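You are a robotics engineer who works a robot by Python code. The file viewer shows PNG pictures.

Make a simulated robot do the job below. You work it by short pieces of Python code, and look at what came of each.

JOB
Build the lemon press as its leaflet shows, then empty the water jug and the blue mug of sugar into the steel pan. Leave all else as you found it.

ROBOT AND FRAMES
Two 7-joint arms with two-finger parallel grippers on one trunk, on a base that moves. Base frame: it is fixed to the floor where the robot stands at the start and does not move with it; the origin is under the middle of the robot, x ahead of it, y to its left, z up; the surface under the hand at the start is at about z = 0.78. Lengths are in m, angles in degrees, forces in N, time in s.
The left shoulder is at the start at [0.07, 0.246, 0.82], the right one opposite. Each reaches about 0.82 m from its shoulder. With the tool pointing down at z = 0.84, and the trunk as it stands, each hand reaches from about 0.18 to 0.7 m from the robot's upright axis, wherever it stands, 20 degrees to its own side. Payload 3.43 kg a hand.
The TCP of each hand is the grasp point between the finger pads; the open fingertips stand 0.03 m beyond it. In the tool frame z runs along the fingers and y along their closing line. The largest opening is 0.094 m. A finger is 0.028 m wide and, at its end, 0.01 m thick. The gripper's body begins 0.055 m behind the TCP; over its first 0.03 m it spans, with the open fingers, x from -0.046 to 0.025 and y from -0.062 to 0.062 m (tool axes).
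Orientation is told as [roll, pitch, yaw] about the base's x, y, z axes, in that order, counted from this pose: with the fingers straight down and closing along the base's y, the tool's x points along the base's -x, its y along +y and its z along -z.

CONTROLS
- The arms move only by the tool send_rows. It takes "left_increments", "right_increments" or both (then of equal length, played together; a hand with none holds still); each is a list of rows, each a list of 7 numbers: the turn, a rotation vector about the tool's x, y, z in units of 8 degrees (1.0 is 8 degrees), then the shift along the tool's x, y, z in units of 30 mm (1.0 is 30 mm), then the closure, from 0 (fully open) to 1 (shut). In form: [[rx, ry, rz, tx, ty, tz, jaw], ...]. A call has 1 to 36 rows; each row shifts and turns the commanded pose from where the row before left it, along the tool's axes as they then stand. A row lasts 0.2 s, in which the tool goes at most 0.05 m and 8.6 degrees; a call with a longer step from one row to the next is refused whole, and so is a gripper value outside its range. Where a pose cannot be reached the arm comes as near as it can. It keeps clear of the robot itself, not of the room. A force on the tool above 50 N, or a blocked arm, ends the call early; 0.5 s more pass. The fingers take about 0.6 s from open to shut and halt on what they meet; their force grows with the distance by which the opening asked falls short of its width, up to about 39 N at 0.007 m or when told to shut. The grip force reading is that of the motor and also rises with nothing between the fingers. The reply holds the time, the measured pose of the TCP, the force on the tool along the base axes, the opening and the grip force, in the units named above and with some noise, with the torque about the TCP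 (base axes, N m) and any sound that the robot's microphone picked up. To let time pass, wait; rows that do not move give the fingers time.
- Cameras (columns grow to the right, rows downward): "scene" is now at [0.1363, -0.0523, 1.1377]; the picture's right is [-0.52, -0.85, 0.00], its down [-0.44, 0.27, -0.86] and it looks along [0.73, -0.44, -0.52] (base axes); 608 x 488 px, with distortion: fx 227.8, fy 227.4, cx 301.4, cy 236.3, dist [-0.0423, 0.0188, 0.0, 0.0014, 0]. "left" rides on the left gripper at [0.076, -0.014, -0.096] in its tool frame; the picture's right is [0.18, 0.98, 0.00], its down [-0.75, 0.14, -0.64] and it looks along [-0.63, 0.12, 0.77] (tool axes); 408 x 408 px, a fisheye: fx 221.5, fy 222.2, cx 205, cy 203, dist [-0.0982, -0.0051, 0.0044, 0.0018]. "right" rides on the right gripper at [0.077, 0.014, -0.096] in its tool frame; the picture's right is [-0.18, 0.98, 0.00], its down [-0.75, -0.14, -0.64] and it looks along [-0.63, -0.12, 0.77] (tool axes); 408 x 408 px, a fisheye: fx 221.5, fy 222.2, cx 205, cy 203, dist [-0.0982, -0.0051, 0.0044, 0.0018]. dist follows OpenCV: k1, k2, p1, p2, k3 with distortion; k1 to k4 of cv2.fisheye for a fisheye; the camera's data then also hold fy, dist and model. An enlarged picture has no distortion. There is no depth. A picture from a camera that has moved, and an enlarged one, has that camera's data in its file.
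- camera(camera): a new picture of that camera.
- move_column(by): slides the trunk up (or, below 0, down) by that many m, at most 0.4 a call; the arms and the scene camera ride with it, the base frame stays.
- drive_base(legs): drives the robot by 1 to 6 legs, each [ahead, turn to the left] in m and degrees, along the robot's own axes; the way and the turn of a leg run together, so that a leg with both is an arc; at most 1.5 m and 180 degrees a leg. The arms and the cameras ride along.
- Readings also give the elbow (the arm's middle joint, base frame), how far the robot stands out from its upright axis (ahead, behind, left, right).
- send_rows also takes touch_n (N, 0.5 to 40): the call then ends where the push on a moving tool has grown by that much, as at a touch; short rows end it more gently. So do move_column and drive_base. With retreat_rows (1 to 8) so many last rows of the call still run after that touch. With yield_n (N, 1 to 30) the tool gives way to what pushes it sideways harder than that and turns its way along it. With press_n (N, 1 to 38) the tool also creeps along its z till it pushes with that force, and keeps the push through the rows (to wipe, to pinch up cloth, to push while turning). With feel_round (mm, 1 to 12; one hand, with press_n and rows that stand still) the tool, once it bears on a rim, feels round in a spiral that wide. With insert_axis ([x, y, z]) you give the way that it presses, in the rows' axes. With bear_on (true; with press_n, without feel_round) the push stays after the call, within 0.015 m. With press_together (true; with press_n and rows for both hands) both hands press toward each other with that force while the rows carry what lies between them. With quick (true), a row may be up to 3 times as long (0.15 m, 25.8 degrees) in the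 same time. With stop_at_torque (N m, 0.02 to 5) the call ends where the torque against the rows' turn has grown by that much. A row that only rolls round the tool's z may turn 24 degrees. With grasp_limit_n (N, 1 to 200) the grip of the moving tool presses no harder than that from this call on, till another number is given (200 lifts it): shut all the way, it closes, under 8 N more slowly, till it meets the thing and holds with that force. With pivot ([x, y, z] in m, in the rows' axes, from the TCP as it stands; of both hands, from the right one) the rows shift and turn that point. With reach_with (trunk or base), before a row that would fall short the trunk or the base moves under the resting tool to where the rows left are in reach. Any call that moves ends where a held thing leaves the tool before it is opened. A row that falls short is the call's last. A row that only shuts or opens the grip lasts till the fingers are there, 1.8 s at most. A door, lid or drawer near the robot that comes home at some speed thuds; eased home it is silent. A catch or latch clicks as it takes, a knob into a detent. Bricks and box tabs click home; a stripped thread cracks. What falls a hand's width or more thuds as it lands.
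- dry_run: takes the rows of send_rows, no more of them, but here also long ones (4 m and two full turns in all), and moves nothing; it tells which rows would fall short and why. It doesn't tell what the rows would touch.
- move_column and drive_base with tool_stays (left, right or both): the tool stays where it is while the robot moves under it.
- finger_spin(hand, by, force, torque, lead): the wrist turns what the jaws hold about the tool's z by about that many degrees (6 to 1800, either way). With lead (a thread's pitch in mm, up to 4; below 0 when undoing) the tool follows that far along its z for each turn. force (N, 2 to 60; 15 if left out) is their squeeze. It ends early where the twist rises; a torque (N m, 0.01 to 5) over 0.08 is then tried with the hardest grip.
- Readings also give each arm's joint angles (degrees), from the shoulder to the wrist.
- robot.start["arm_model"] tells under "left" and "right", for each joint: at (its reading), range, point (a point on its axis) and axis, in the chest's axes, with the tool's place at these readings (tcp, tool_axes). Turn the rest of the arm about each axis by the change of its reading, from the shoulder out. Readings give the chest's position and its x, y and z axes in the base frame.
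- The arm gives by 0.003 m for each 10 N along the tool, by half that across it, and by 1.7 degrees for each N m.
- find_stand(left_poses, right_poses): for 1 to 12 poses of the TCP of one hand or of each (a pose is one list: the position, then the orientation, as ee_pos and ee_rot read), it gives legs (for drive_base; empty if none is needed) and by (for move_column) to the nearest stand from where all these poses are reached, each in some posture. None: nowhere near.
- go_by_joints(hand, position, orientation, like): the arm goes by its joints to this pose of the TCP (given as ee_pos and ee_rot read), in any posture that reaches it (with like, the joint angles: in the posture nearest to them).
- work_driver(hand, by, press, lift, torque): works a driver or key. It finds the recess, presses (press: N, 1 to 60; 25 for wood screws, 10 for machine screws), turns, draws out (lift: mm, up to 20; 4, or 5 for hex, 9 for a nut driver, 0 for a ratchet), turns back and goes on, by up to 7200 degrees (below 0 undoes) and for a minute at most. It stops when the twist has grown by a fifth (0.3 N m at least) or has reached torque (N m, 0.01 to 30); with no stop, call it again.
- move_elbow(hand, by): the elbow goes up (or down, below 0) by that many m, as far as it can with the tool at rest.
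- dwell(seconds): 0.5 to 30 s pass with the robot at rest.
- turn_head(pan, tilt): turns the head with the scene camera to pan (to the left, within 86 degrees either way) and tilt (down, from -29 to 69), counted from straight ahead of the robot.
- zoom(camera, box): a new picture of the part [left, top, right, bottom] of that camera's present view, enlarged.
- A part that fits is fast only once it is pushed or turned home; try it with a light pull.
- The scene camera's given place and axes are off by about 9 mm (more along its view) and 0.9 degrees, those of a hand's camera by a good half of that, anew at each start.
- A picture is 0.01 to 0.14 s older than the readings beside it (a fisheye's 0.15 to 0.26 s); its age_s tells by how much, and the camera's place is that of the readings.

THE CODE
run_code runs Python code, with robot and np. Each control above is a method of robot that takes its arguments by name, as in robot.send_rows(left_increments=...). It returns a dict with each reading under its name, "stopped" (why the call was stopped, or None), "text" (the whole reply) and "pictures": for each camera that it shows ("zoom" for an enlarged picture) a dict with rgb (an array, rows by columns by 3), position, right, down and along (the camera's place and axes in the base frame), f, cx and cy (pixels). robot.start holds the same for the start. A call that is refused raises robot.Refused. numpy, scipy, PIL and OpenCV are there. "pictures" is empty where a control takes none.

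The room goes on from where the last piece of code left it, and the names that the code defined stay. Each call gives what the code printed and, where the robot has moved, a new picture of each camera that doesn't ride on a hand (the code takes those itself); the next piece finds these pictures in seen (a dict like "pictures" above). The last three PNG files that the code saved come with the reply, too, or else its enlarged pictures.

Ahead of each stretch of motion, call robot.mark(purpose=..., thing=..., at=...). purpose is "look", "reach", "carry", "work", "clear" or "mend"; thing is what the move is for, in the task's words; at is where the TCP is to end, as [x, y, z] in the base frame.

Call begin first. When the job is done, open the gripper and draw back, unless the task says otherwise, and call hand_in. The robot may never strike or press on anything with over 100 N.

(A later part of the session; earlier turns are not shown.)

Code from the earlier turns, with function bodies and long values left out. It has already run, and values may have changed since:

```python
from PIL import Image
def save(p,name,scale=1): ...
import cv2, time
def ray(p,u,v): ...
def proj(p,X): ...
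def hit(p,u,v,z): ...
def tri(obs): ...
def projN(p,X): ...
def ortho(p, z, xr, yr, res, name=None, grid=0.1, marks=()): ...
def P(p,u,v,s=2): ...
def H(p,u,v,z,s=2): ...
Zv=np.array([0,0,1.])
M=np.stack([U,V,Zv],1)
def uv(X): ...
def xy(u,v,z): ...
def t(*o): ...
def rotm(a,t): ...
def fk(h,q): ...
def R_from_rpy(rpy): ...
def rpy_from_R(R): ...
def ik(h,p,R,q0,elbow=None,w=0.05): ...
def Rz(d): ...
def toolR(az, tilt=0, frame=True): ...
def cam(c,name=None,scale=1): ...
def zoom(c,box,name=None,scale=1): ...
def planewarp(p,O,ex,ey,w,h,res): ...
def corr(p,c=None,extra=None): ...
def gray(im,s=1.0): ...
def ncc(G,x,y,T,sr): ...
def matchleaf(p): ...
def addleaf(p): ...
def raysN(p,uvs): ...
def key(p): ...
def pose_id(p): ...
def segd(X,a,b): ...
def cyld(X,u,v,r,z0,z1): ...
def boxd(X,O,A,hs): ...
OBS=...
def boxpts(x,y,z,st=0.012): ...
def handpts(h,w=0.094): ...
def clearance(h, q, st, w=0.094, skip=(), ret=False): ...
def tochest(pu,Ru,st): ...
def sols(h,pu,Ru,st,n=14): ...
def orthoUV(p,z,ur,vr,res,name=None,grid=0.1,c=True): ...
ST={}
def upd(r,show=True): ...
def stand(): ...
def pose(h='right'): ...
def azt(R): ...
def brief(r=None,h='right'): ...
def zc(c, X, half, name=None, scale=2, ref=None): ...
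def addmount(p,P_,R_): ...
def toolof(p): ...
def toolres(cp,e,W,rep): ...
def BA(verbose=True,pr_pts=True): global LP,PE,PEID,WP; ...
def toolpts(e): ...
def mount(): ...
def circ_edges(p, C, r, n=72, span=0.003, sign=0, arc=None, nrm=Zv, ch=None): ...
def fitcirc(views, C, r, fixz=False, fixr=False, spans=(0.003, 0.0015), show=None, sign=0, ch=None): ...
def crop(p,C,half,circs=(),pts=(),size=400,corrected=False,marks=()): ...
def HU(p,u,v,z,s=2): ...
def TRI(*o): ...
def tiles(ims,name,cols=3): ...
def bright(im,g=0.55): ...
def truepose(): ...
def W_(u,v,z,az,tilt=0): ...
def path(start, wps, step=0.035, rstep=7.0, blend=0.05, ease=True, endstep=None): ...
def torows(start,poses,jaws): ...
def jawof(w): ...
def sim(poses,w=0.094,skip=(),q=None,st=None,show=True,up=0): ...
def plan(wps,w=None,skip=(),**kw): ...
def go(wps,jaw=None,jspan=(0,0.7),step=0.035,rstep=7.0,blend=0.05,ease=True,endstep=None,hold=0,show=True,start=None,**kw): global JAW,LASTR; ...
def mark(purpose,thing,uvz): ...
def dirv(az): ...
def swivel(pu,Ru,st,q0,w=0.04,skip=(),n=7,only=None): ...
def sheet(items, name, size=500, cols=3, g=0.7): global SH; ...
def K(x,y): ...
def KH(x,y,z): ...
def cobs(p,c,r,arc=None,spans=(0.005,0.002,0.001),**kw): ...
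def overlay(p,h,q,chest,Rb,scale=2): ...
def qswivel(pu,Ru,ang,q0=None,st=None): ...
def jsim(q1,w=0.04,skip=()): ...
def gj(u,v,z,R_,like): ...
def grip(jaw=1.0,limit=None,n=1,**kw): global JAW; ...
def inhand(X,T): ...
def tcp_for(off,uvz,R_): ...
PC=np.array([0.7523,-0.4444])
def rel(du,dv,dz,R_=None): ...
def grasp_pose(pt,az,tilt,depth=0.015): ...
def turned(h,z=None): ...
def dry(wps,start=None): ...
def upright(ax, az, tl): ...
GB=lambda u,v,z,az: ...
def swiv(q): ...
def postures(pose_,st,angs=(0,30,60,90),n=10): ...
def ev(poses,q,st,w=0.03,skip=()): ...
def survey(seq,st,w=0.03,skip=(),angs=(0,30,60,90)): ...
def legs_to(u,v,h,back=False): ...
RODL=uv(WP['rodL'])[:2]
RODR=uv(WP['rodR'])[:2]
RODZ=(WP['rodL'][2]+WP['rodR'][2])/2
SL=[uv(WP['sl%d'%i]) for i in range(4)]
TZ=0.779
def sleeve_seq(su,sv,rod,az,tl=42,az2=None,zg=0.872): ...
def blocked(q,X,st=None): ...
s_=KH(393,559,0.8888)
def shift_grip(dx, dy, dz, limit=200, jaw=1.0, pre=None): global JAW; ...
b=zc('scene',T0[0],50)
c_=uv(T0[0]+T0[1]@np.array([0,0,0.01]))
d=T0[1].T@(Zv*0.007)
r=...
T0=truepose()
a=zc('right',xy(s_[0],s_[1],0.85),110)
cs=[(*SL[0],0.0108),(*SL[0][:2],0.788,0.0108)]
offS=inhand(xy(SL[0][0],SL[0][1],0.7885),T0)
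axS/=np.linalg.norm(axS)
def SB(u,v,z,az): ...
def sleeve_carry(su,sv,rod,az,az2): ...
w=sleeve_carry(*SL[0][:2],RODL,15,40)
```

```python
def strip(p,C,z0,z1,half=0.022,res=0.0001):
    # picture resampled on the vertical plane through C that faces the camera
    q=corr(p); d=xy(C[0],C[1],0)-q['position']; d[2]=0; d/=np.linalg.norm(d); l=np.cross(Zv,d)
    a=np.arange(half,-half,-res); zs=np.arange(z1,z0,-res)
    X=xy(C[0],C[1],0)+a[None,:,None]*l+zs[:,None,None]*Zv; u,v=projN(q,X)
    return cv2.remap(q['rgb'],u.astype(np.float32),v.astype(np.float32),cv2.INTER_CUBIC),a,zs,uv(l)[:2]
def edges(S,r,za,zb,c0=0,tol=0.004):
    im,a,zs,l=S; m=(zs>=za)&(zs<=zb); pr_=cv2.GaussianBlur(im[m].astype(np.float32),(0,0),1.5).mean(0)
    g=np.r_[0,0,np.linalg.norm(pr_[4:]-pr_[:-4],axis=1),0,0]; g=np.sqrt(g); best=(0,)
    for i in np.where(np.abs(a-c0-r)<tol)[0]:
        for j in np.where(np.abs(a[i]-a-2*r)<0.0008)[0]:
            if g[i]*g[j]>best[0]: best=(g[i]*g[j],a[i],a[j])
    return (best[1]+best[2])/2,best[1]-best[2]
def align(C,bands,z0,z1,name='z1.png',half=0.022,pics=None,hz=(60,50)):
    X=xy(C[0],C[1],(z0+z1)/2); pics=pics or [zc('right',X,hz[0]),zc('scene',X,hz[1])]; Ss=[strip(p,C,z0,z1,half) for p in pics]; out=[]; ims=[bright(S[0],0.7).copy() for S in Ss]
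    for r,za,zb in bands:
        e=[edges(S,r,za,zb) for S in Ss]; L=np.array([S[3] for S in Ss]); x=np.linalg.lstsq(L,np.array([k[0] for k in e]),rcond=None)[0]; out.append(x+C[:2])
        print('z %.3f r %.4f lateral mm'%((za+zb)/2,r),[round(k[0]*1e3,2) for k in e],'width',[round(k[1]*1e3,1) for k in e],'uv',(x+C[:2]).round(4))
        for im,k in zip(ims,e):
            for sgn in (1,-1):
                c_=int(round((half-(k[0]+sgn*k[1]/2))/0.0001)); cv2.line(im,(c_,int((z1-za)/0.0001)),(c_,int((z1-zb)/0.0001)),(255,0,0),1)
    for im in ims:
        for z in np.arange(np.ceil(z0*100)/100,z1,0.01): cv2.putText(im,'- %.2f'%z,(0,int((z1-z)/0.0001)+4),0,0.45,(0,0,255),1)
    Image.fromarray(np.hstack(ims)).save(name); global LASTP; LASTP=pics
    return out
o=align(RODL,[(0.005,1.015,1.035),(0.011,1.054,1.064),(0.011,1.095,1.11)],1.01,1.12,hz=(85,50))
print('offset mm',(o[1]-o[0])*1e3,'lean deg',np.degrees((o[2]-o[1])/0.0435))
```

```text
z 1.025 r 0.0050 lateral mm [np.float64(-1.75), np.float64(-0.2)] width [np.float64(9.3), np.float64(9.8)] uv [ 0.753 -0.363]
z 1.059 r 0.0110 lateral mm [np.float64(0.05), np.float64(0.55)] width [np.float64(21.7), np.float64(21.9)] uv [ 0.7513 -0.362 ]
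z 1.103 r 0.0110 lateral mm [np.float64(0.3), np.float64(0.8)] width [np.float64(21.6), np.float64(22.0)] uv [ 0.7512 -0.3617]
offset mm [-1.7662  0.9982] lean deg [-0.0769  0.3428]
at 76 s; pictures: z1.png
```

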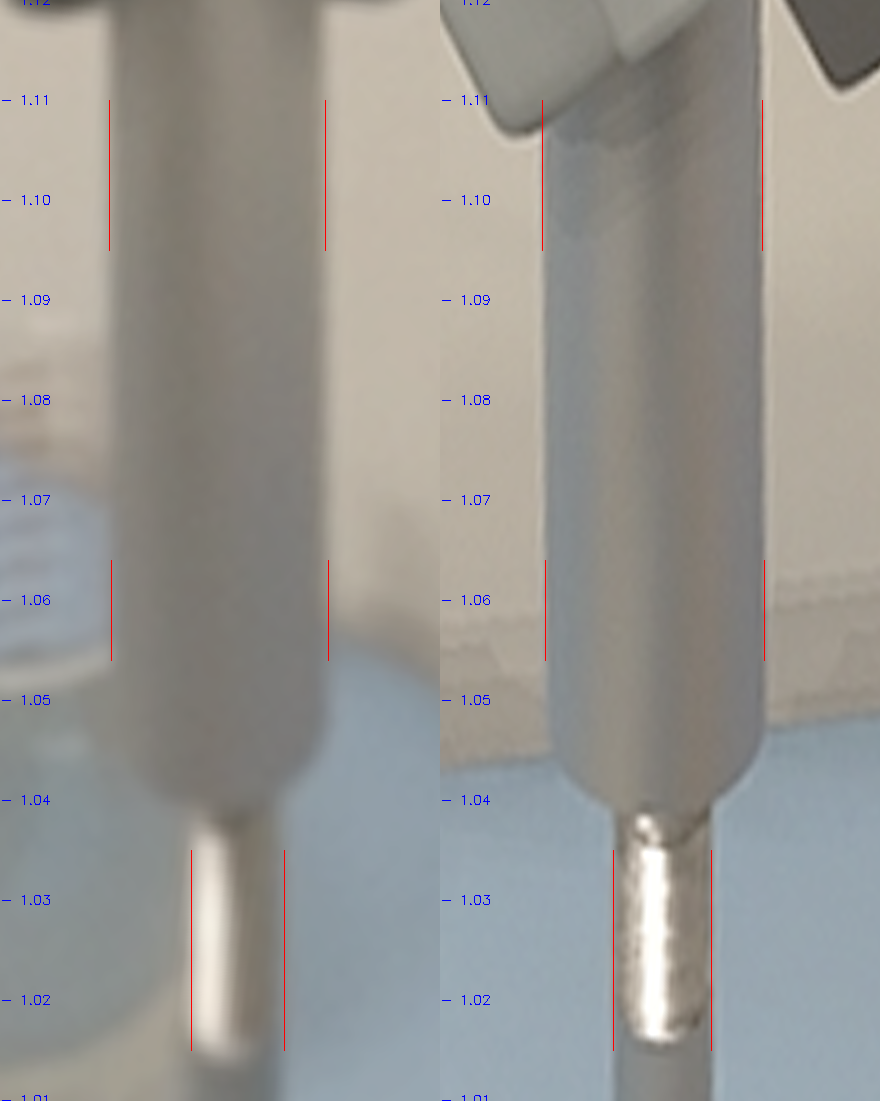

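```python
go([rel(0.0012,-0.0009,-0.002),rel(0.0012,-0.0009,-0.028)],step=0.004,ease=False,blend=0,touch_n=4)
o=align(RODL,[(0.005,0.985,1.005),(0.011,1.03,1.04),(0.011,1.065,1.078)],0.98,1.09,hz=(85,50))
print('offset mm',(o[1]-o[0])*1e3,'lean deg',np.degrees((o[2]-o[1])/0.0365))
```

```text
t 78.2 uvz [ 0.7436 -0.3659  1.1256] az,tilt,roll [40.1 42.1  0. ] F [-0.  -0.8 -1.2] T [-0.03 -0.01  0.01] w 0.0211 g 38.9
   q [146.3, -7.2, -28.8, 109.4, -100.4, 46.6, 62.0] elbow [ 0.393 -0.378  1.478] stand [ 0.071 -0.279 24.342  1.251]
   > right joints allow a turn about the tool's z of: [110.0, -280.0]
   true [ 0.7431 -0.3662  1.1247] [40.08 42.01  0.02] miss mm [-1.2  2.8  0.8]
z 0.995 r 0.0050 lateral mm [np.float64(1.75), np.float64(-0.05)] width [np.float64(9.3), np.float64(9.9)] uv [ 0.7479 -0.3621]
z 1.035 r 0.0110 lateral mm [np.float64(1.65), np.float64(0.45)] width [np.float64(21.3), np.float64(21.9)] uv [ 0.7487 -0.3617]
z 1.071 r 0.0110 lateral mm [np.float64(1.95), np.float64(0.75)] width [np.float64(21.3), np.float64(21.9)] uv [ 0.7486 -0.3614]
offset mm [0.8072 0.3939] lean deg [-0.1068  0.49  ]
at 78 s; pictures: scene, z1.png
```

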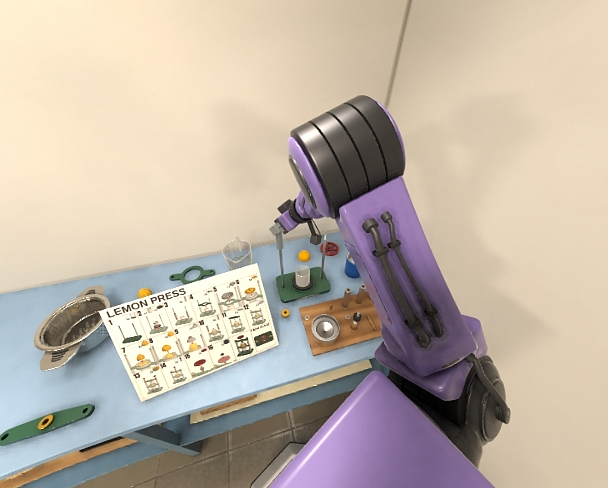

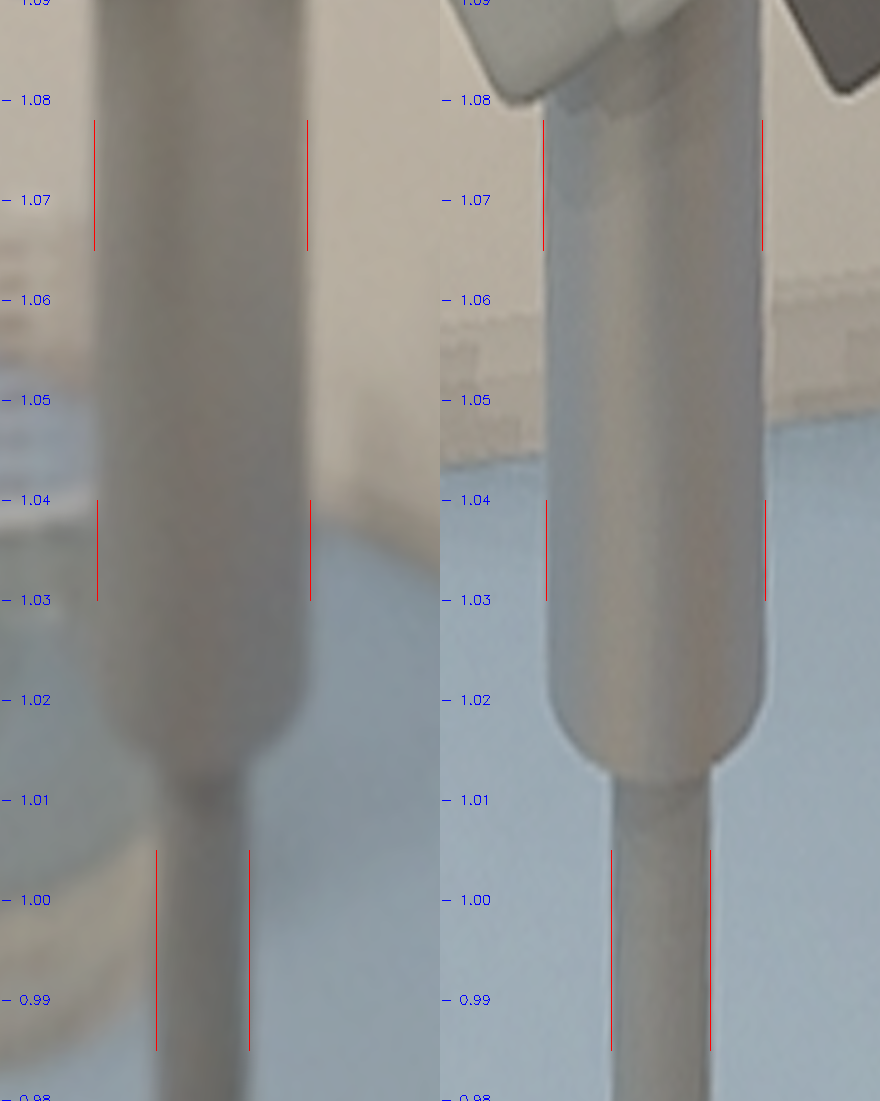

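```python
def rp():
    return pose()
def down(dz,step=0.02,du=0,dv=0,**kw):
    s=pose(); return go([(s[0]+xy(du,dv,-dz),s[1])],step=step,start=s,**kw)
mark('work','the first steel sleeve',uv(pose()[0])-[0,0,0.227])
down(0.21,step=0.02,yield_n=2)
down(0.028,step=0.005,ease=False,touch_n=5)
T1=truepose(); print(uv(T1[0]+T1[1]@offS))
a=zc('scene',xy(*PC,0.86),50); b=zc('right',xy(*RODL,0.83),90)
sheet([(a,(0.75,-0.40,0.86),0.1),(b,(*RODL,0.83),0.06)],'z1.png',700,2)
```

```text
t 81.3 uvz [ 0.7422 -0.3673  0.9153] az,tilt,roll [40.2 42.1  0. ] F [-1.1 -3.5 -0.1] T [ 0.02 -0.03 -0.03] w 0.0211 g 39.1
   q [115.2, 2.5, -21.4, 98.2, -66.8, 46.7, 27.0] elbow [ 0.494 -0.386  1.348] stand [ 0.071 -0.28  24.342  1.251]
   > right joints allow a turn about the tool's z of: [320.0, -210.0]
   true [ 0.743  -0.3667  0.9139] [40.18 42.15 -0.02] miss mm [-0.6 -0.8 -1.7]
t 82.9 uvz [ 0.7423 -0.3673  0.8989] az,tilt,roll [40.2 42.3  0.1] F [ 0.5 -1.2  0.3] T [ 0.02 -0.02 -0.02] w 0.0211 g 39.4
   q [112.7, 3.0, -21.0, 96.6, -65.5, 47.3, 25.7] elbow [ 0.498 -0.384  1.335] stand [ 0.071 -0.28  24.348  1.251]
   STOPPED: stopped in row 6 (right hand): the force on the tool changed by as much as was asked; the commanded pose now lies on the row's line, as far along as the tool got
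   > right joints allow a turn about the tool's z of: [330.0, -210.0]
   > stopped in row 6 (right hand): the force on the tool changed by as much as was asked; the commanded pose now lies on the row's line, as far along as the tool got
   true [ 0.7425 -0.3672  0.8998] [40.24 42.27  0.19] miss mm [ 0.3  0.1 12.5]
[ 0.7481 -0.362   0.7983]
at 83 s; pictures: scene, z1.png
```

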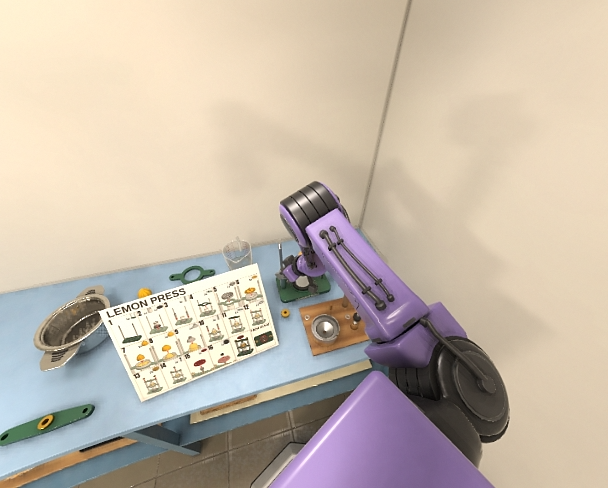

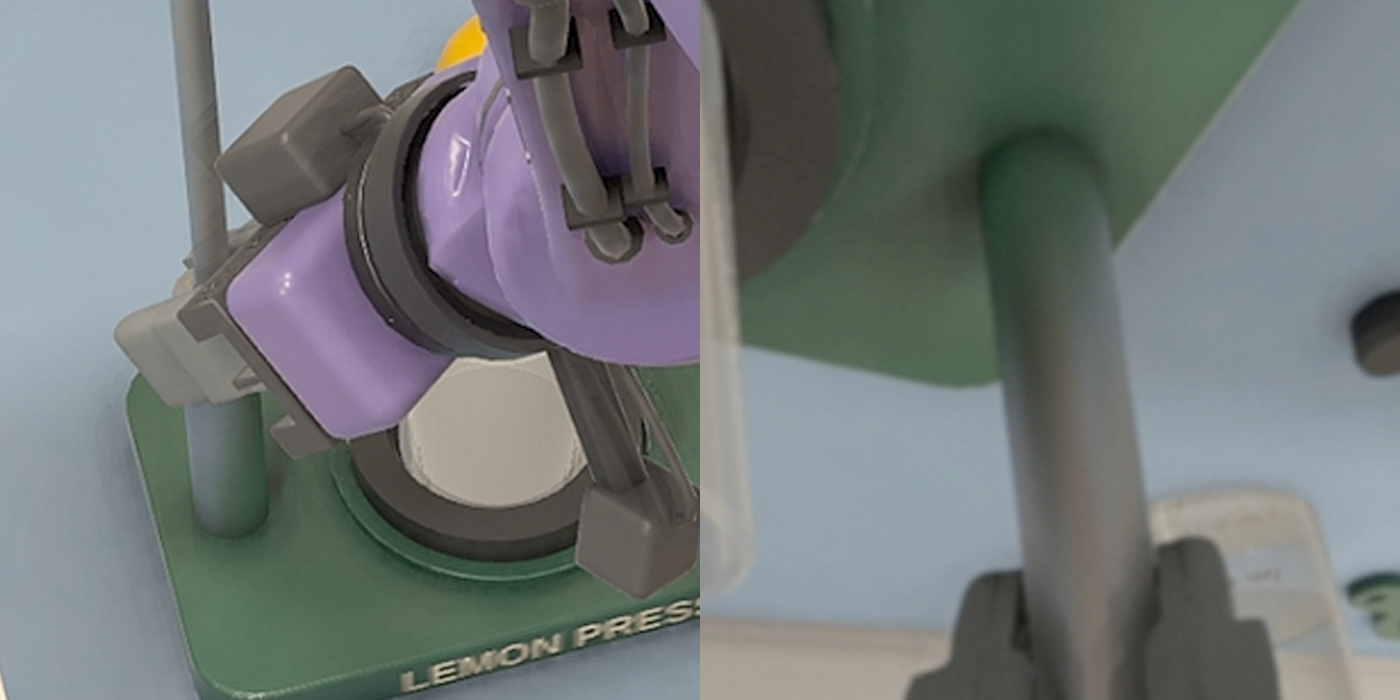

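```python
mark('clear','the first steel sleeve',(0.70,-0.41,0.95))
grip(jawof(0.04))
OBS['slL']=lambda X: cyld(X,*RODL,0.011,TZ,0.898)
s0=pose(); ZG=0.8785
def sl_approach(i,az):
    sg=grasp_pose((SL[i][0],SL[i][1],ZG),az,42); return (sg[0]+xy(*(-0.012*dirv(az)),0.03),sg[1]),sg
pre,sg=sl_approach(1,12)
w=[(s0[0]+xy(*(-0.04*dirv(40)),0.045),s0[1]),(pre[0]+xy(0,0.01,0.04),toolR(18,42)),pre]
plan(w,0.04,skip=('rodL','slL'),blend=0.03)
mark('reach','the second steel sleeve',uv(sg[0]))
go(w,blend=0.03)
o=align(SL[1][:2],[(0.011,0.80,0.82),(0.011,0.86,0.875)],0.78,0.90,hz=(85,50))
```

```text
t 83.5 uvz [ 0.7443 -0.3645  0.9004] az,tilt,roll [40.2 42.3  0.1] F [-0.6  0.7 -0.4] T [-0.01 -0.04  0.01] w 0.0401 g 0.1
   q [112.6, 2.9, -20.9, 96.4, -65.3, 47.1, 25.7] elbow [ 0.498 -0.382  1.337] stand [ 0.071 -0.279 24.354  1.251]
   > right joints allow a turn about the tool's z of: [330.0, -210.0]
sim n 11 err 0.000 q [121.  19. -38. 129. -58.  71.   2.] elbow [ 0.503 -0.475  1.369] [('fing-sl1', 0.011, 10), ('fing-sl2', 0.015, 10), ('fing-glass', 0.025, 0), ('body-rodR', 0.054, 3)]
dry: every row is in reach
t 86.3 uvz [ 0.5883 -0.577   0.9193] az,tilt,roll [12.2 42.2 -0.1] F [ 0.3  0.8 -0.9] T [ 0.   -0.01  0.  ] w 0.0401 g 0.2
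   q [120.9, 19.0, -37.8, 129.0, -57.9, 70.9, 1.1] elbow [ 0.499 -0.476  1.37 ] stand [ 0.071 -0.279 24.342  1.251]
   > right joints allow a turn about the tool's z of: [210.0, -190.0]
   true [ 0.5894 -0.5795  0.9188] [12.23 42.22 -0.02] miss mm [-1.5 -2.6 -0.8]
z 0.810 r 0.0110 lateral mm [np.float64(-1.7), np.float64(-1.0)] width [np.float64(21.4), np.float64(21.8)] uv [ 0.613 -0.574]
z 0.867 r 0.0110 lateral mm [np.float64(-1.5), np.float64(-2.95)] width [np.float64(22.0), np.float64(22.1)] uv [ 0.6098 -0.5742]
at 86 s; pictures: scene, z1.png
```

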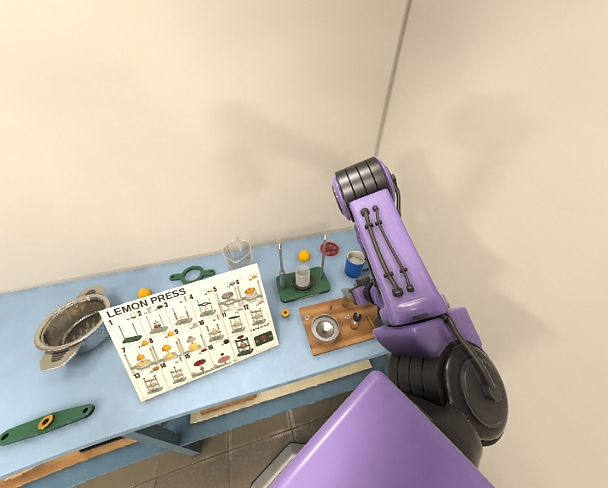

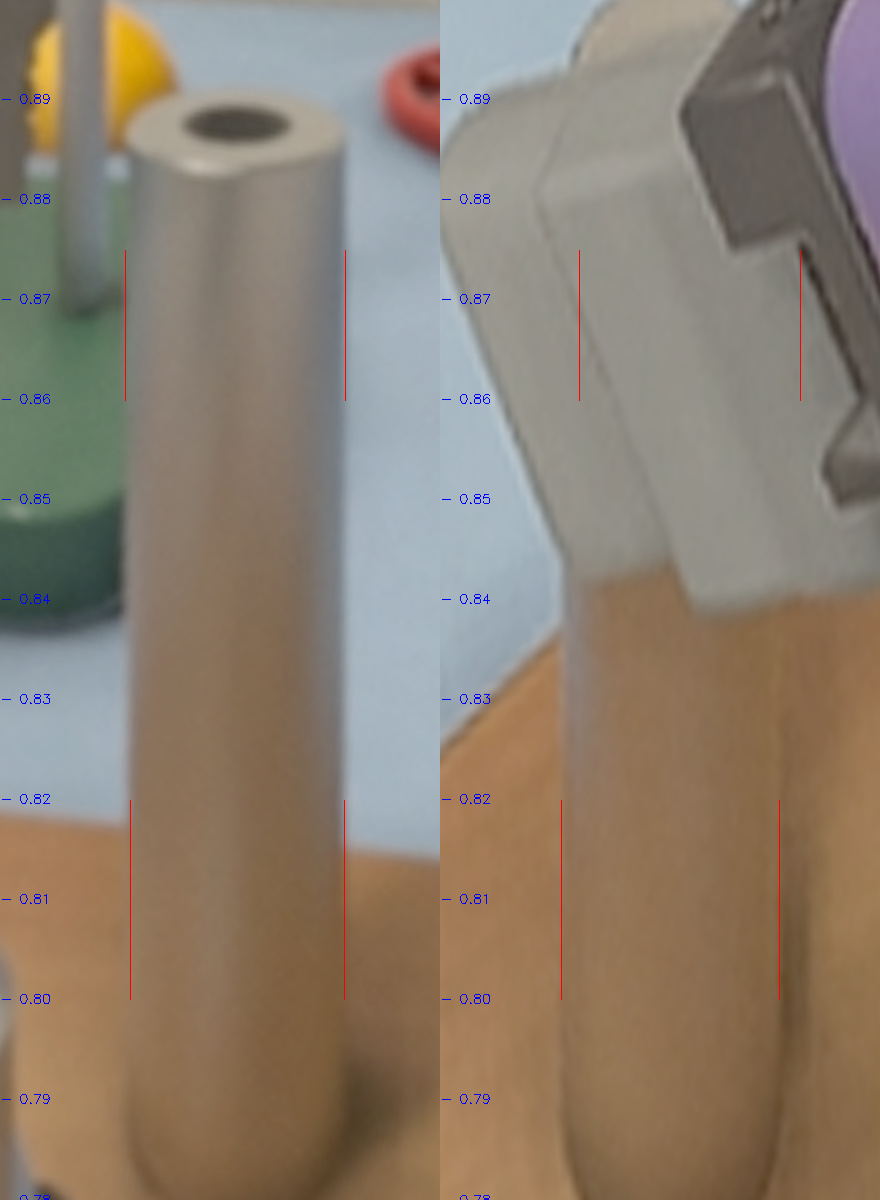

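```python
sg=grasp_pose((0.613,-0.574,ZG-0.0005),12,42)
go([sg],step=0.015,show=False); grip(1.0)
T0=truepose()
offS=inhand(xy(0.613,-0.574,0.7875),T0); axS=T0[1].T@Zv; print(offS,axS)
offS[1]=0; axS[1]=0; axS/=np.linalg.norm(axS)
OBS.pop('sl1')
w=sleeve_carry(0.613,-0.574,RODR,12,22)
print(ST['right_width'])
plan(w,0.022,blend=0.03)
```

```text
t 88.3 uvz [ 0.6035 -0.5741  0.8905] az,tilt,roll [11.6 41.8  0.1] F [0.3 0.2 1.1] T [ 0.02  0.01 -0.01] w 0.0214 g 39.0
   q [115.7, 20.9, -33.4, 123.1, -54.2, 68.7, 1.8] elbow [ 0.51  -0.479  1.344] stand [ 0.071 -0.279 24.342  1.251]
   > right joints allow a turn about the tool's z of: [220.0, -180.0]
[ 0.061  -0.0019  0.0819] [-0.6667  0.0036 -0.7453]
0.0214
sim n 13 err 0.000 q [ 145.   -3.  -49.  110. -104.   54.   65.] elbow [ 0.405 -0.406  1.478] [('fing-sl2', 0.019, 0), ('cam-spindle', 0.039, 0), ('body-spindle', 0.049, 0), ('fing-spindle', 0.055, 0)]
dry: every row is in reach
at 88 s; pictures: scene
```

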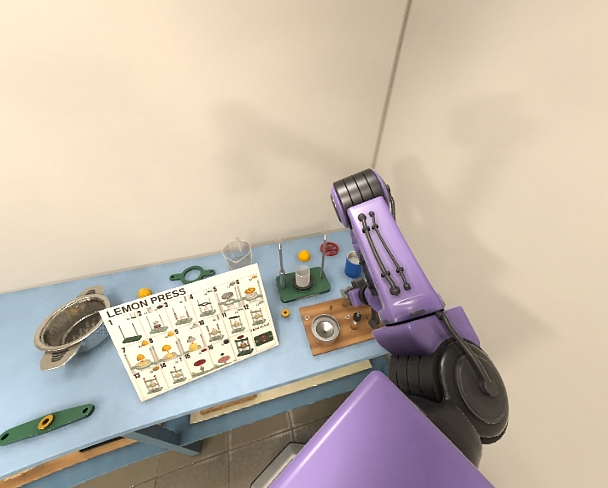

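```python
mark('carry','the second steel sleeve',uv(SB(*RODR,0.798,22)[0]))
go(w,blend=0.03)
o=align(RODR,[(0.005,1.0,1.014),(0.011,1.054,1.064),(0.011,1.09,1.10)],0.995,1.115,hz=(90,50))
print('offset mm',(o[1]-o[0])*1e3,'lean deg',np.degrees((o[2]-o[1])/0.036))
```

```text
t 91.5 uvz [ 0.7447 -0.5281  1.1528] az,tilt,roll [22.  42.  -0.4] F [ 0.3 -0.7 -0.1] T [-0.03  0.03  0.03] w 0.0214 g 38.9
   q [143.6, -5.0, -50.0, 110.6, -102.2, 55.7, 64.3] elbow [ 0.405 -0.394  1.475] stand [ 0.071 -0.28  24.342  1.252]
   > right joints allow a turn about the tool's z of: [110.0, -270.0]
   true [ 0.7446 -0.5293  1.1544] [21.93 41.89 -0.34] miss mm [-1.1  0.4  1.2]
z 1.007 r 0.0050 lateral mm [np.float64(0.95), np.float64(-0.4)] width [np.float64(9.3), np.float64(9.8)] uv [ 0.7522 -0.5258]
z 1.059 r 0.0110 lateral mm [np.float64(-0.1), np.float64(-1.35)] width [np.float64(21.6), np.float64(21.9)] uv [ 0.7522 -0.5268]
z 1.095 r 0.0110 lateral mm [np.float64(0.25), np.float64(-1.15)] width [np.float64(21.7), np.float64(21.9)] uv [ 0.752  -0.5265]
offset mm [ 0.0752 -1.0663] lean deg [-0.3309  0.4886]
at 91 s; pictures: scene, z1.png
```

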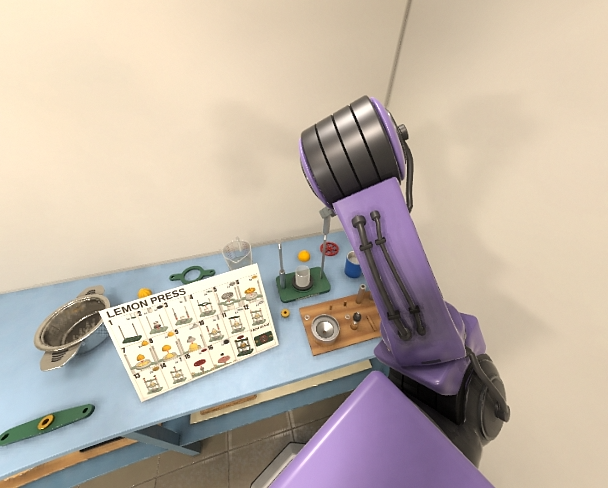

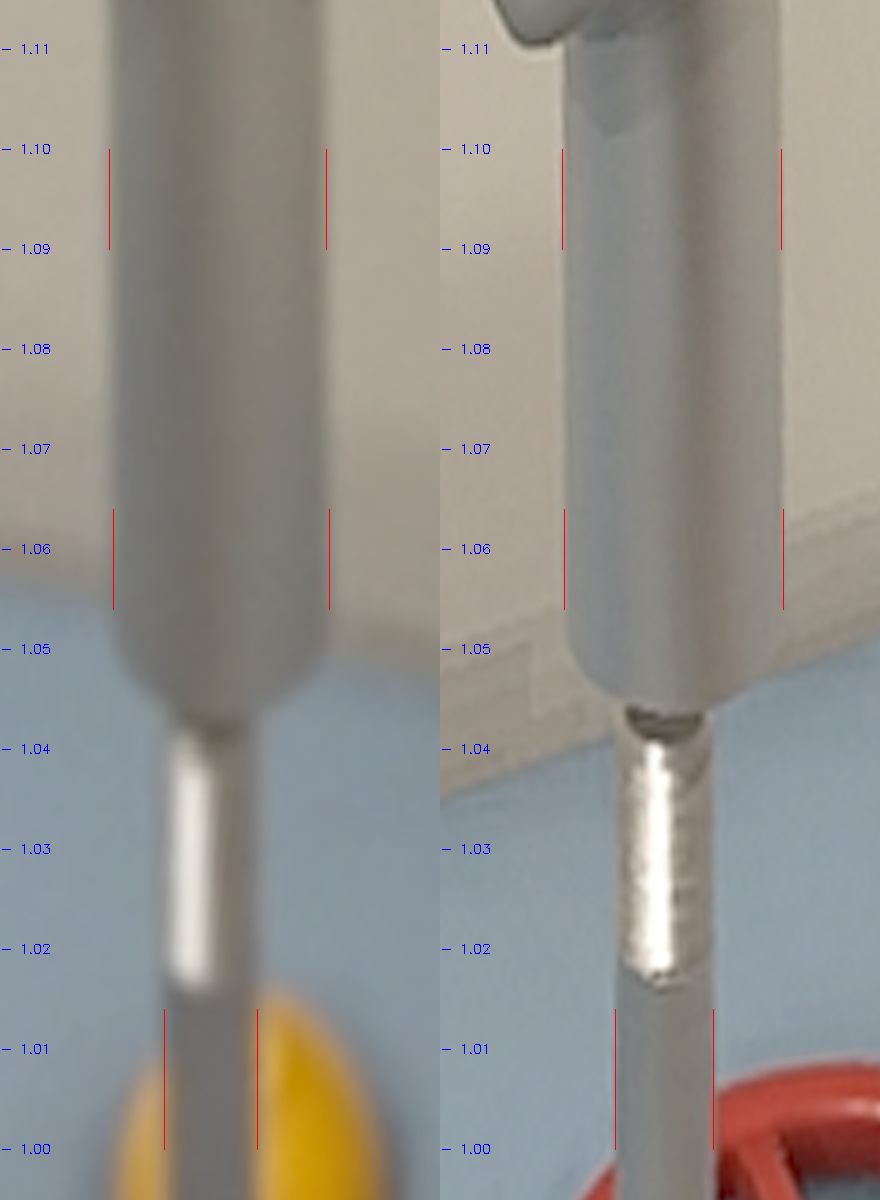

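```python
def start_on(du,dv,depth,f=4):
    s=pose(); return go([(s[0]+xy(du,dv,-0.002),s[1]),(s[0]+xy(du,dv,-depth),s[1])],step=0.004,ease=False,blend=0,touch_n=f,start=s)
mark('work','the second steel sleeve',uv(SB(*RODR,0.798,22)[0]))
r=start_on(0,0.001,0.028)
if not r['stopped']:
    down(0.212,step=0.02,yield_n=2)
    down(0.028,step=0.005,ease=False,touch_n=5)
T1=truepose(); print(uv(T1[0]+T1[1]@offS))
b=zc('right',xy(*RODR,0.83),90)
sheet([(b,(*RODR,0.83),0.06)],'z1.png',600,1)
```

```text
t 93.5 uvz [ 0.7448 -0.5284  1.1269] az,tilt,roll [22.1 41.8 -0.4] F [-0.6  0.4 -0.6] T [-0.02  0.09 -0.02] w 0.0214 g 39.1
   q [141.2, -3.1, -48.1, 111.0, -97.2, 54.0, 60.1] elbow [ 0.419 -0.401  1.467] stand [ 0.071 -0.279 24.342  1.252]
   > right joints allow a turn about the tool's z of: [110.0, -280.0]
   true [ 0.7458 -0.5286  1.1264] [21.9  41.81 -0.3 ] miss mm [ 1.1 -1.5  1.6]
t 96.7 uvz [ 0.7447 -0.5293  0.9129] az,tilt,roll [22.  42.3 -0.4] F [0.6 1.1 0. ] T [ 0.12 -0.17  0.01] w 0.0211 g 39.3
   q [112.5, 11.5, -34.2, 100.1, -64.6, 54.5, 28.9] elbow [ 0.513 -0.432  1.336] stand [ 0.072 -0.279 24.348  1.252]
   > right joints allow a turn about the tool's z of: [310.0, -290.0]
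   true [ 0.7444 -0.5296  0.9141] [22.05 42.27 -0.3 ] miss mm [-0.4 -1.2 -0.8]
t 98.3 uvz [ 0.7445 -0.5276  0.8984] az,tilt,roll [22.2 42.1 -0.4] F [ 0.1 -0.3  0.4] T [ 0.07 -0.05  0.02] w 0.0211 g 39.1
   q [109.7, 12.2, -33.0, 98.0, -63.1, 54.2, 28.1] elbow [ 0.513 -0.43   1.323] stand [ 0.071 -0.279 24.337  1.252]
   STOPPED: stopped in row 6 (right hand): the force on the tool changed by as much as was asked; the commanded pose now lies on the row's line, as far along as the tool got
   > right joints allow a turn about the tool's z of: [300.0, -290.0]
   > stopped in row 6 (right hand): the force on the tool changed by as much as was asked; the commanded pose now lies on the row's line, as far along as the tool got
   true [ 0.7446 -0.5299  0.8974] [22.04 42.03 -0.4 ] miss mm [-0.1 -0.6 12.5]
[ 0.7537 -0.527   0.7957]
at 98 s; pictures: scene, z1.png
```

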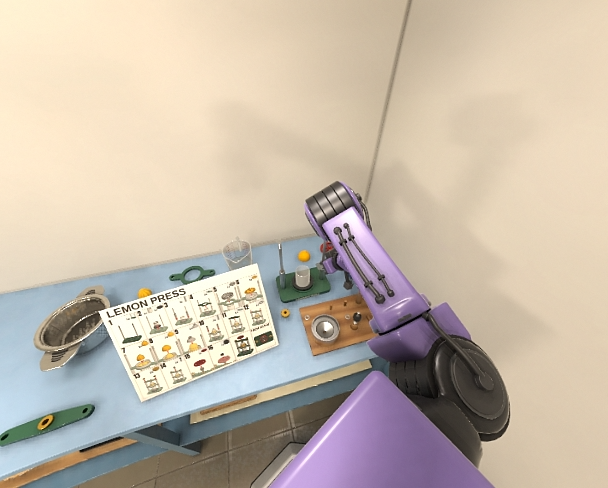

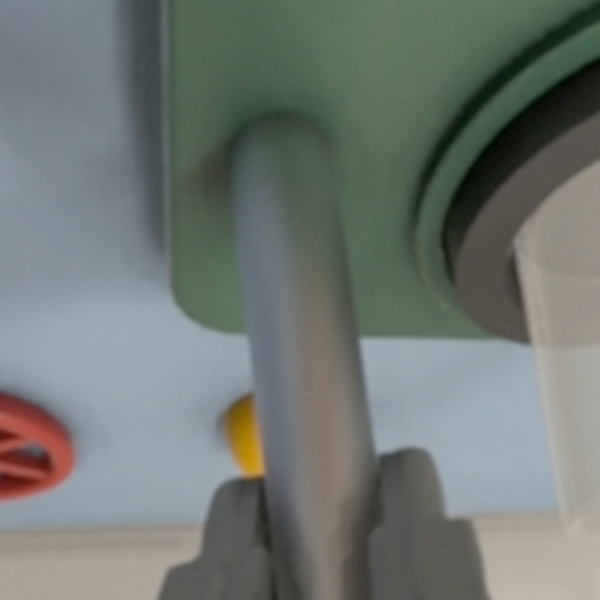

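```python
mark('clear','the second steel sleeve',(0.69,-0.57,1.13))
grip(jawof(0.04))
OBS['slR']=lambda X: cyld(X,*RODR,0.011,TZ,0.898)
s0=pose()
w=[(s0[0]+xy(*(-0.045*dirv(22)),0.05),s0[1]),W_(0.685,-0.575,1.13,22,38)]
plan(w,0.04,skip=('rodR','slR'),blend=0.03)
go(w,blend=0.03)
a=zc('scene',xy(*PC,0.9),55); PS9=a; BRS=zc('scene',xy(0.92,0.0,0.785),50)
sheet([(a,(*PC,0.9),0.15,[(*RODL,RODZ,0.004),(*RODR,RODZ,0.004)]),(BRS,(0.915,0.0,0.785),0.11)],'z1.png',700,2)
```

```text
t 98.9 uvz [ 0.7446 -0.5274  0.8981] az,tilt,roll [22.1 42.2 -0.6] F [-0.4 -0.1 -0.5] T [-0.01  0.03  0.01] w 0.0401 g 0.0
   q [109.6, 12.1, -33.0, 97.9, -62.8, 54.3, 27.9] elbow [ 0.518 -0.432  1.322] stand [ 0.071 -0.279 24.342  1.252]
   > right joints allow a turn about the tool's z of: [300.0, -290.0]
sim n 10 err 0.000 q [ 145.   -3.  -56.  119. -106.   61.   54.] elbow [ 0.405 -0.41   1.48 ] [('fing-glass', 0.028, 0), ('cam-sl2', 0.034, 0), ('cam-spindle', 0.058, 1), ('body-mug', 0.064, 0)]
dry: every row is in reach
t 101.5 uvz [ 0.6862 -0.5764  1.1307] az,tilt,roll [21.9 37.9  0. ] F [-0.8  0.  -0.1] T [0.01 0.03 0.  ] w 0.0401 g 0.0
   q [144.7, -3.0, -56.1, 118.6, -105.9, 60.9, 54.7] elbow [ 0.402 -0.409  1.477] stand [ 0.071 -0.279 24.342  1.252]
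   > right joints allow a turn about the tool's z of: [120.0, -250.0]
   true [ 0.6856 -0.5758  1.1314] [21.93 37.97 -0.01] miss mm [ 0.6 -0.8  1.4]
at 102 s; pictures: scene, z1.png
```

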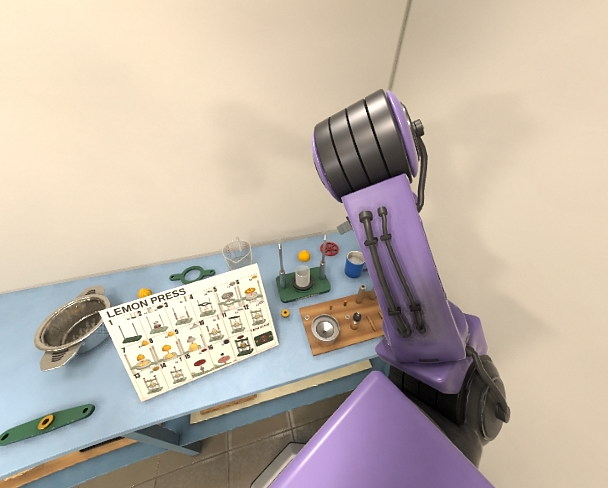

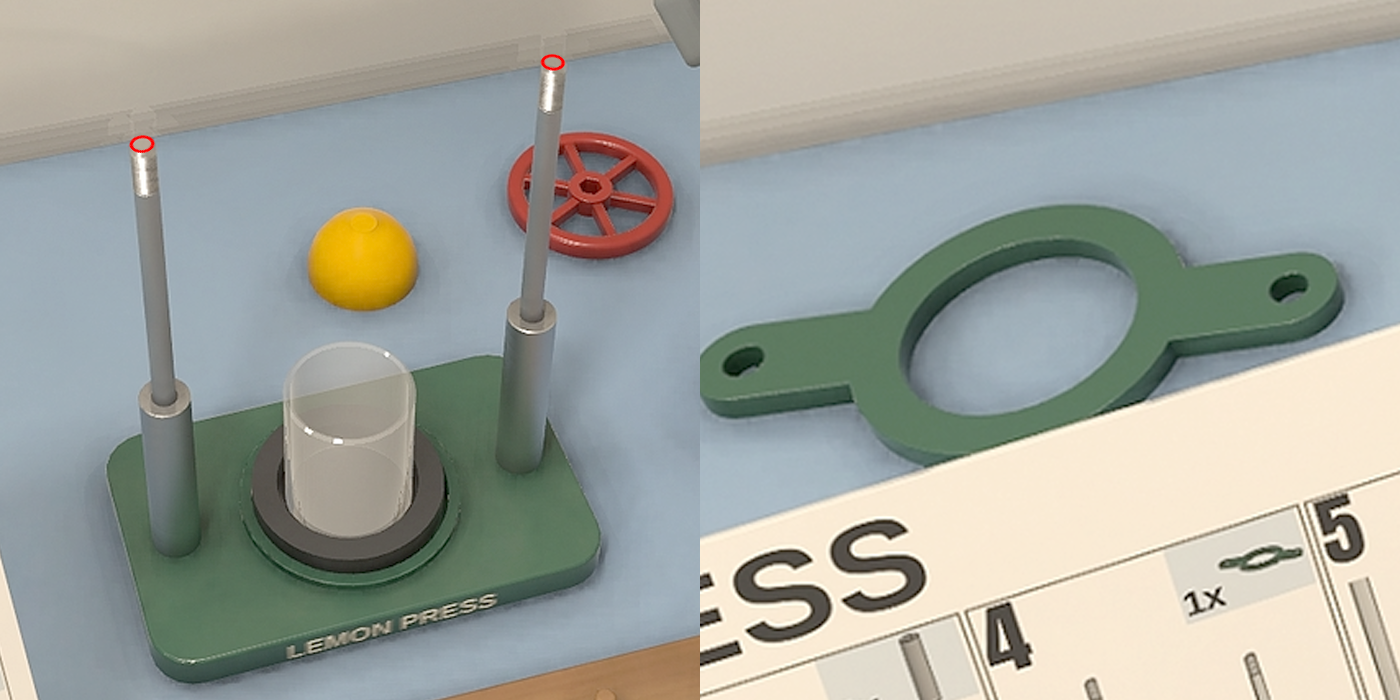

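```python
h1=KH(742,359,0.789);h2=KH(1289,286,0.789); print(h1,h2,np.linalg.norm(h1-h2),(h1+h2)/2)
STA=stand()
lg=legs_to(0.12,-0.07,77)[:2]; print(lg)
mark('reach','the green ring bracket',(0.88,0.0,0.82))
upd(robot.drive_base(legs=lg))
upd(robot.turn_head(pan=-65,tilt=42),False)
```

```text
[0.9328 0.0908 0.789 ] [ 0.9184 -0.0729  0.789 ] 0.16433213319372447 [0.9256 0.0089 0.789 ]
[[0, 52.48412747966796], [0.2149604824967591, 0]]
t 106.3 uvz [0.7322 0.2298 1.1314] az,tilt,roll [74.  37.9 -0. ] F [-0.5 -0.8  0.5] T [ 0.01 -0.03  0.  ] w 0.0401 g 0.2
   q [144.6, -3.0, -56.2, 118.6, -106.0, 61.0, 54.7] elbow [0.428 0.114 1.48 ] stand [ 0.12  -0.073 76.383  1.251]
at 108 s; pictures: scene
```

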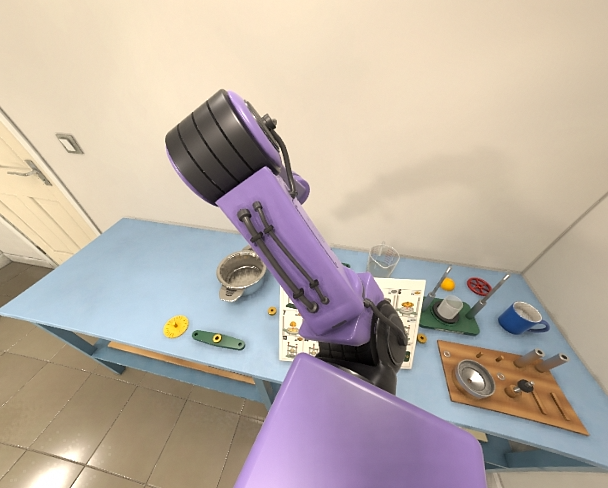

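```python
JS9=zc('scene',xy(0.9,-0.2,0.88),50); MS9=zc('scene',xy(0.76,-0.68,0.83),50); LS9=zc('scene',xy(0.52,0.43,0.79),60); PN9=zc('scene',xy(0.77,0.33,0.83),50); TS9=zc('scene',xy(0.55,-0.52,0.81),60); R9=cam('right')
BC=np.array([0.9256,0.009]); g=BC+0.042*dirv(175)
st=stand(); hov=W_(*g,1.0,85)
for a_ in (0,25):
    q1,e=qswivel(uv(hov[0]),M.T@hov[1],a_,np.array([110,35,-20,60,20,-65,-40.])); print(q1.round(),e); jsim(q1,0.04)
    print(ev(path(hov,[W_(*g,0.813,85)]),q1,st,0.04))
sheet([(JS9,(0.9,-0.2,0.88),0.11),(MS9,(0.76,-0.69,0.83),0.09),(LS9,(0.5,0.42,0.79),0.17)],'z1.png',520,3,g=1)
```

```text
[153.  48. -56.  80.  14. -54. -62.] 6.069214201846746e-06
[0.732 0.23  1.131] [73.9 37.9  0. ] 0.100 ('cam', 'leaflet')
[0.843 0.209 1.149] [ 68.4  46.1 -24.4] 0.137 ('fing', 'back')
[0.922 0.143 1.144] [ 62.4  42.5 -40. ] 0.057 ('fing', 'back')
[0.95  0.066 1.106] [ 67.3  18.  -40.7] 0.027 ('fing', 'back')
[0.929 0.017 1.048] [ 75.4  -2.4 -24.3] 0.051 ('fing', 'back')
[0.884 0.013 1.   ] [85.  0. -0.] 0.074 ('body', 'back')
('err 0.000 q6min 42 lim (18, 1) clr 0.047 cam-jug sw 0..5', array([109.3359,  69.9548, -13.169 ,  60.3111,   2.4885, -42.4431, -61.1955]))
[170.  55. -56.  80. -10. -57. -47.] 8.951513831728898e-06
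[0.732 0.23  1.131] [73.9 37.9  0. ] 0.100 ('cam', 'leaflet')
[0.841 0.205 1.155] [ 68.5  46.1 -22.4] 0.139 ('fing', 'back')
[0.921 0.141 1.155] [ 61.6  44.2 -36.6] 0.058 ('fing', 'back')
[0.953 0.067 1.118] [ 64.4  24.7 -38.2] 0.025 ('fing', 'back')
[0.935 0.019 1.056] [ 73.6   2.8 -24.1] 0.045 ('fing', 'back')
[0.884 0.013 1.   ] [85. -0.  0.] 0.074 ('body', 'back')
('err 0.000 q6min 48 lim (1, 1) clr 0.047 cam-jug sw 18..49', array([146.6819,  93.4781, -13.6995,  60.3228, -49.8085, -56.8397, -33.3659]))
at 108 s; pictures: z1.png
```

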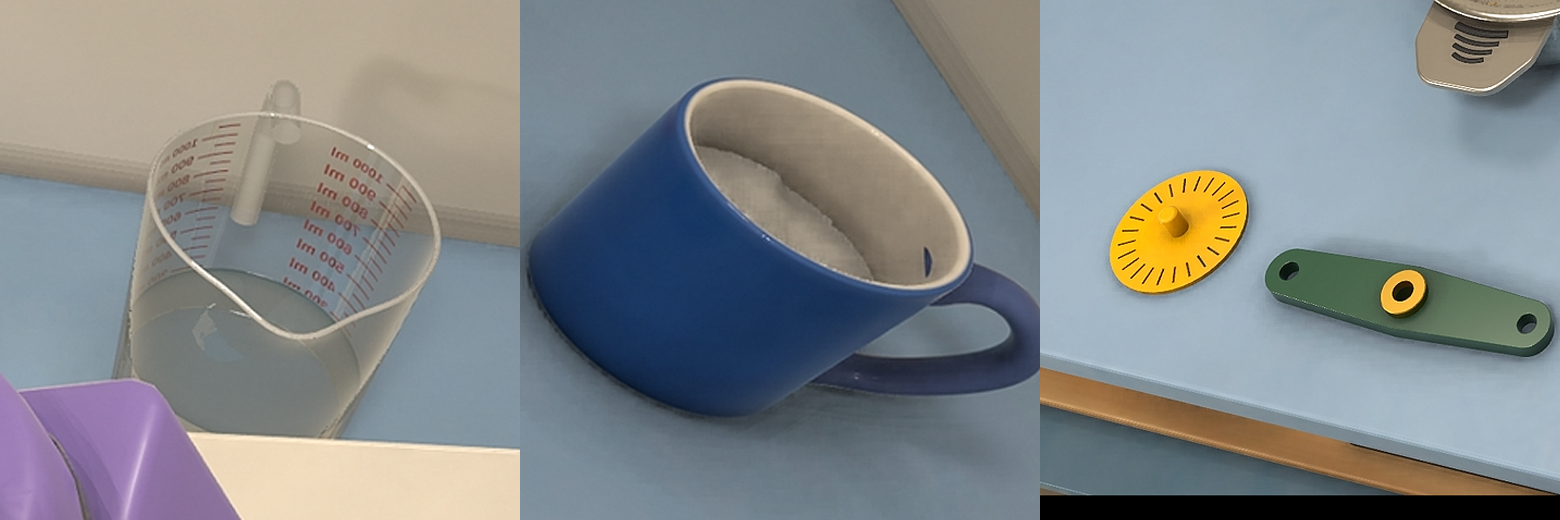

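```python
mid=W_(0.79,0.06,1.11,85)
q1,e=qswivel(uv(mid[0]),M.T@mid[1],-10,np.array([150,35,-60,90,20,-55,-60.])); print(q1.round(),e); jsim(q1,0.04)
print(ev(path(mid,[W_(*g,1.0,85),W_(*g,0.813,85)]),q1,st,0.04))
```

```text
[158.  19. -60. 104.  29. -59. -62.] 1.6239996369262693e-06
[0.732 0.23  1.131] [73.9 37.9  0. ] 0.100 ('cam', 'leaflet')
[0.826 0.205 1.164] [ 66.9  46.6 -26.4] 0.145 ('cam', 'leaflet')
[0.883 0.139 1.179] [ 59.8  43.4 -42.9] 0.095 ('fing', 'back')
[0.887 0.07  1.163] [ 65.2  16.7 -43.1] 0.090 ('fing', 'back')
[0.847 0.039 1.129] [ 73.8  -4.1 -25.3] 0.133 ('fing', 'back')
[0.79 0.06 1.11] [85.  0. -0.] 0.119 ('fing', 'leaflet')
('err 0.000 q6min 42 lim (13, 1) clr 0.047 cam-jug sw -9..-4', array([105.3438,  64.4899, -18.4371,  60.309 ,  18.5447, -42.3976, -69.5344]))
at 108 s; pictures: none, as the robot has not moved
```

```python
gj(*uv(mid[0]),mid[1],q1)
w=[W_(*g,1.02,85),W_(*g,0.88,85)]
plan(w,0.04)
go(w)
a=zc('right',xy(*BC,0.789),115); BR1=a
sheet([(a,(*BC,0.789),0.075,[(*BC,0.789,0.05),(*BC,0.789,0.035),(*h1,0.006),(*h2,0.006)])],'z1.png',900,1)
b=cam('right','z2.png',1.5)
```

```text
t 111.1 uvz [0.7904 0.0603 1.1107] az,tilt,roll [85.1 -0.1  0. ] F [0.9 0.4 0.2] T [-0.    0.01 -0.01] w 0.0401 g 0.0
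   q [157.8, 18.7, -59.9, 103.6, 29.0, -58.8, -62.6] elbow [0.52  0.022 1.493] stand [ 0.121 -0.072 76.383  1.251]
   true [0.7909 0.0593 1.1099] [85.03 -0.15 -0.05]
sim n 10 err 0.000 q [127.  58. -39.  71.  22. -45. -71.] elbow [ 0.654 -0.003  1.314] [('cam-jug', 0.052, 9), ('body-back', 0.074, 5), ('cam-back', 0.091, 5), ('arm-back', 0.093, 5)]
dry: every row is in reach
t 113.9 uvz [0.8847 0.0113 0.8797] az,tilt,roll [85.  -0.1  0.1] F [-0.8 -0.6 -0.4] T [-0.01 -0.01 -0.02] w 0.0401 g 0.1
   q [127.1, 57.9, -39.9, 71.1, 22.6, -44.6, -71.4] elbow [ 0.653 -0.004  1.313] stand [ 0.121 -0.07  76.383  1.249]
   > right joints allow a turn about the tool's z of: [260.0, -130.0]
   true [0.8847 0.0105 0.8789] [85.06 -0.14  0.01] miss mm [ 0.9 -2.2 -1.1]
at 114 s; pictures: scene, z1.png, z2.png
```

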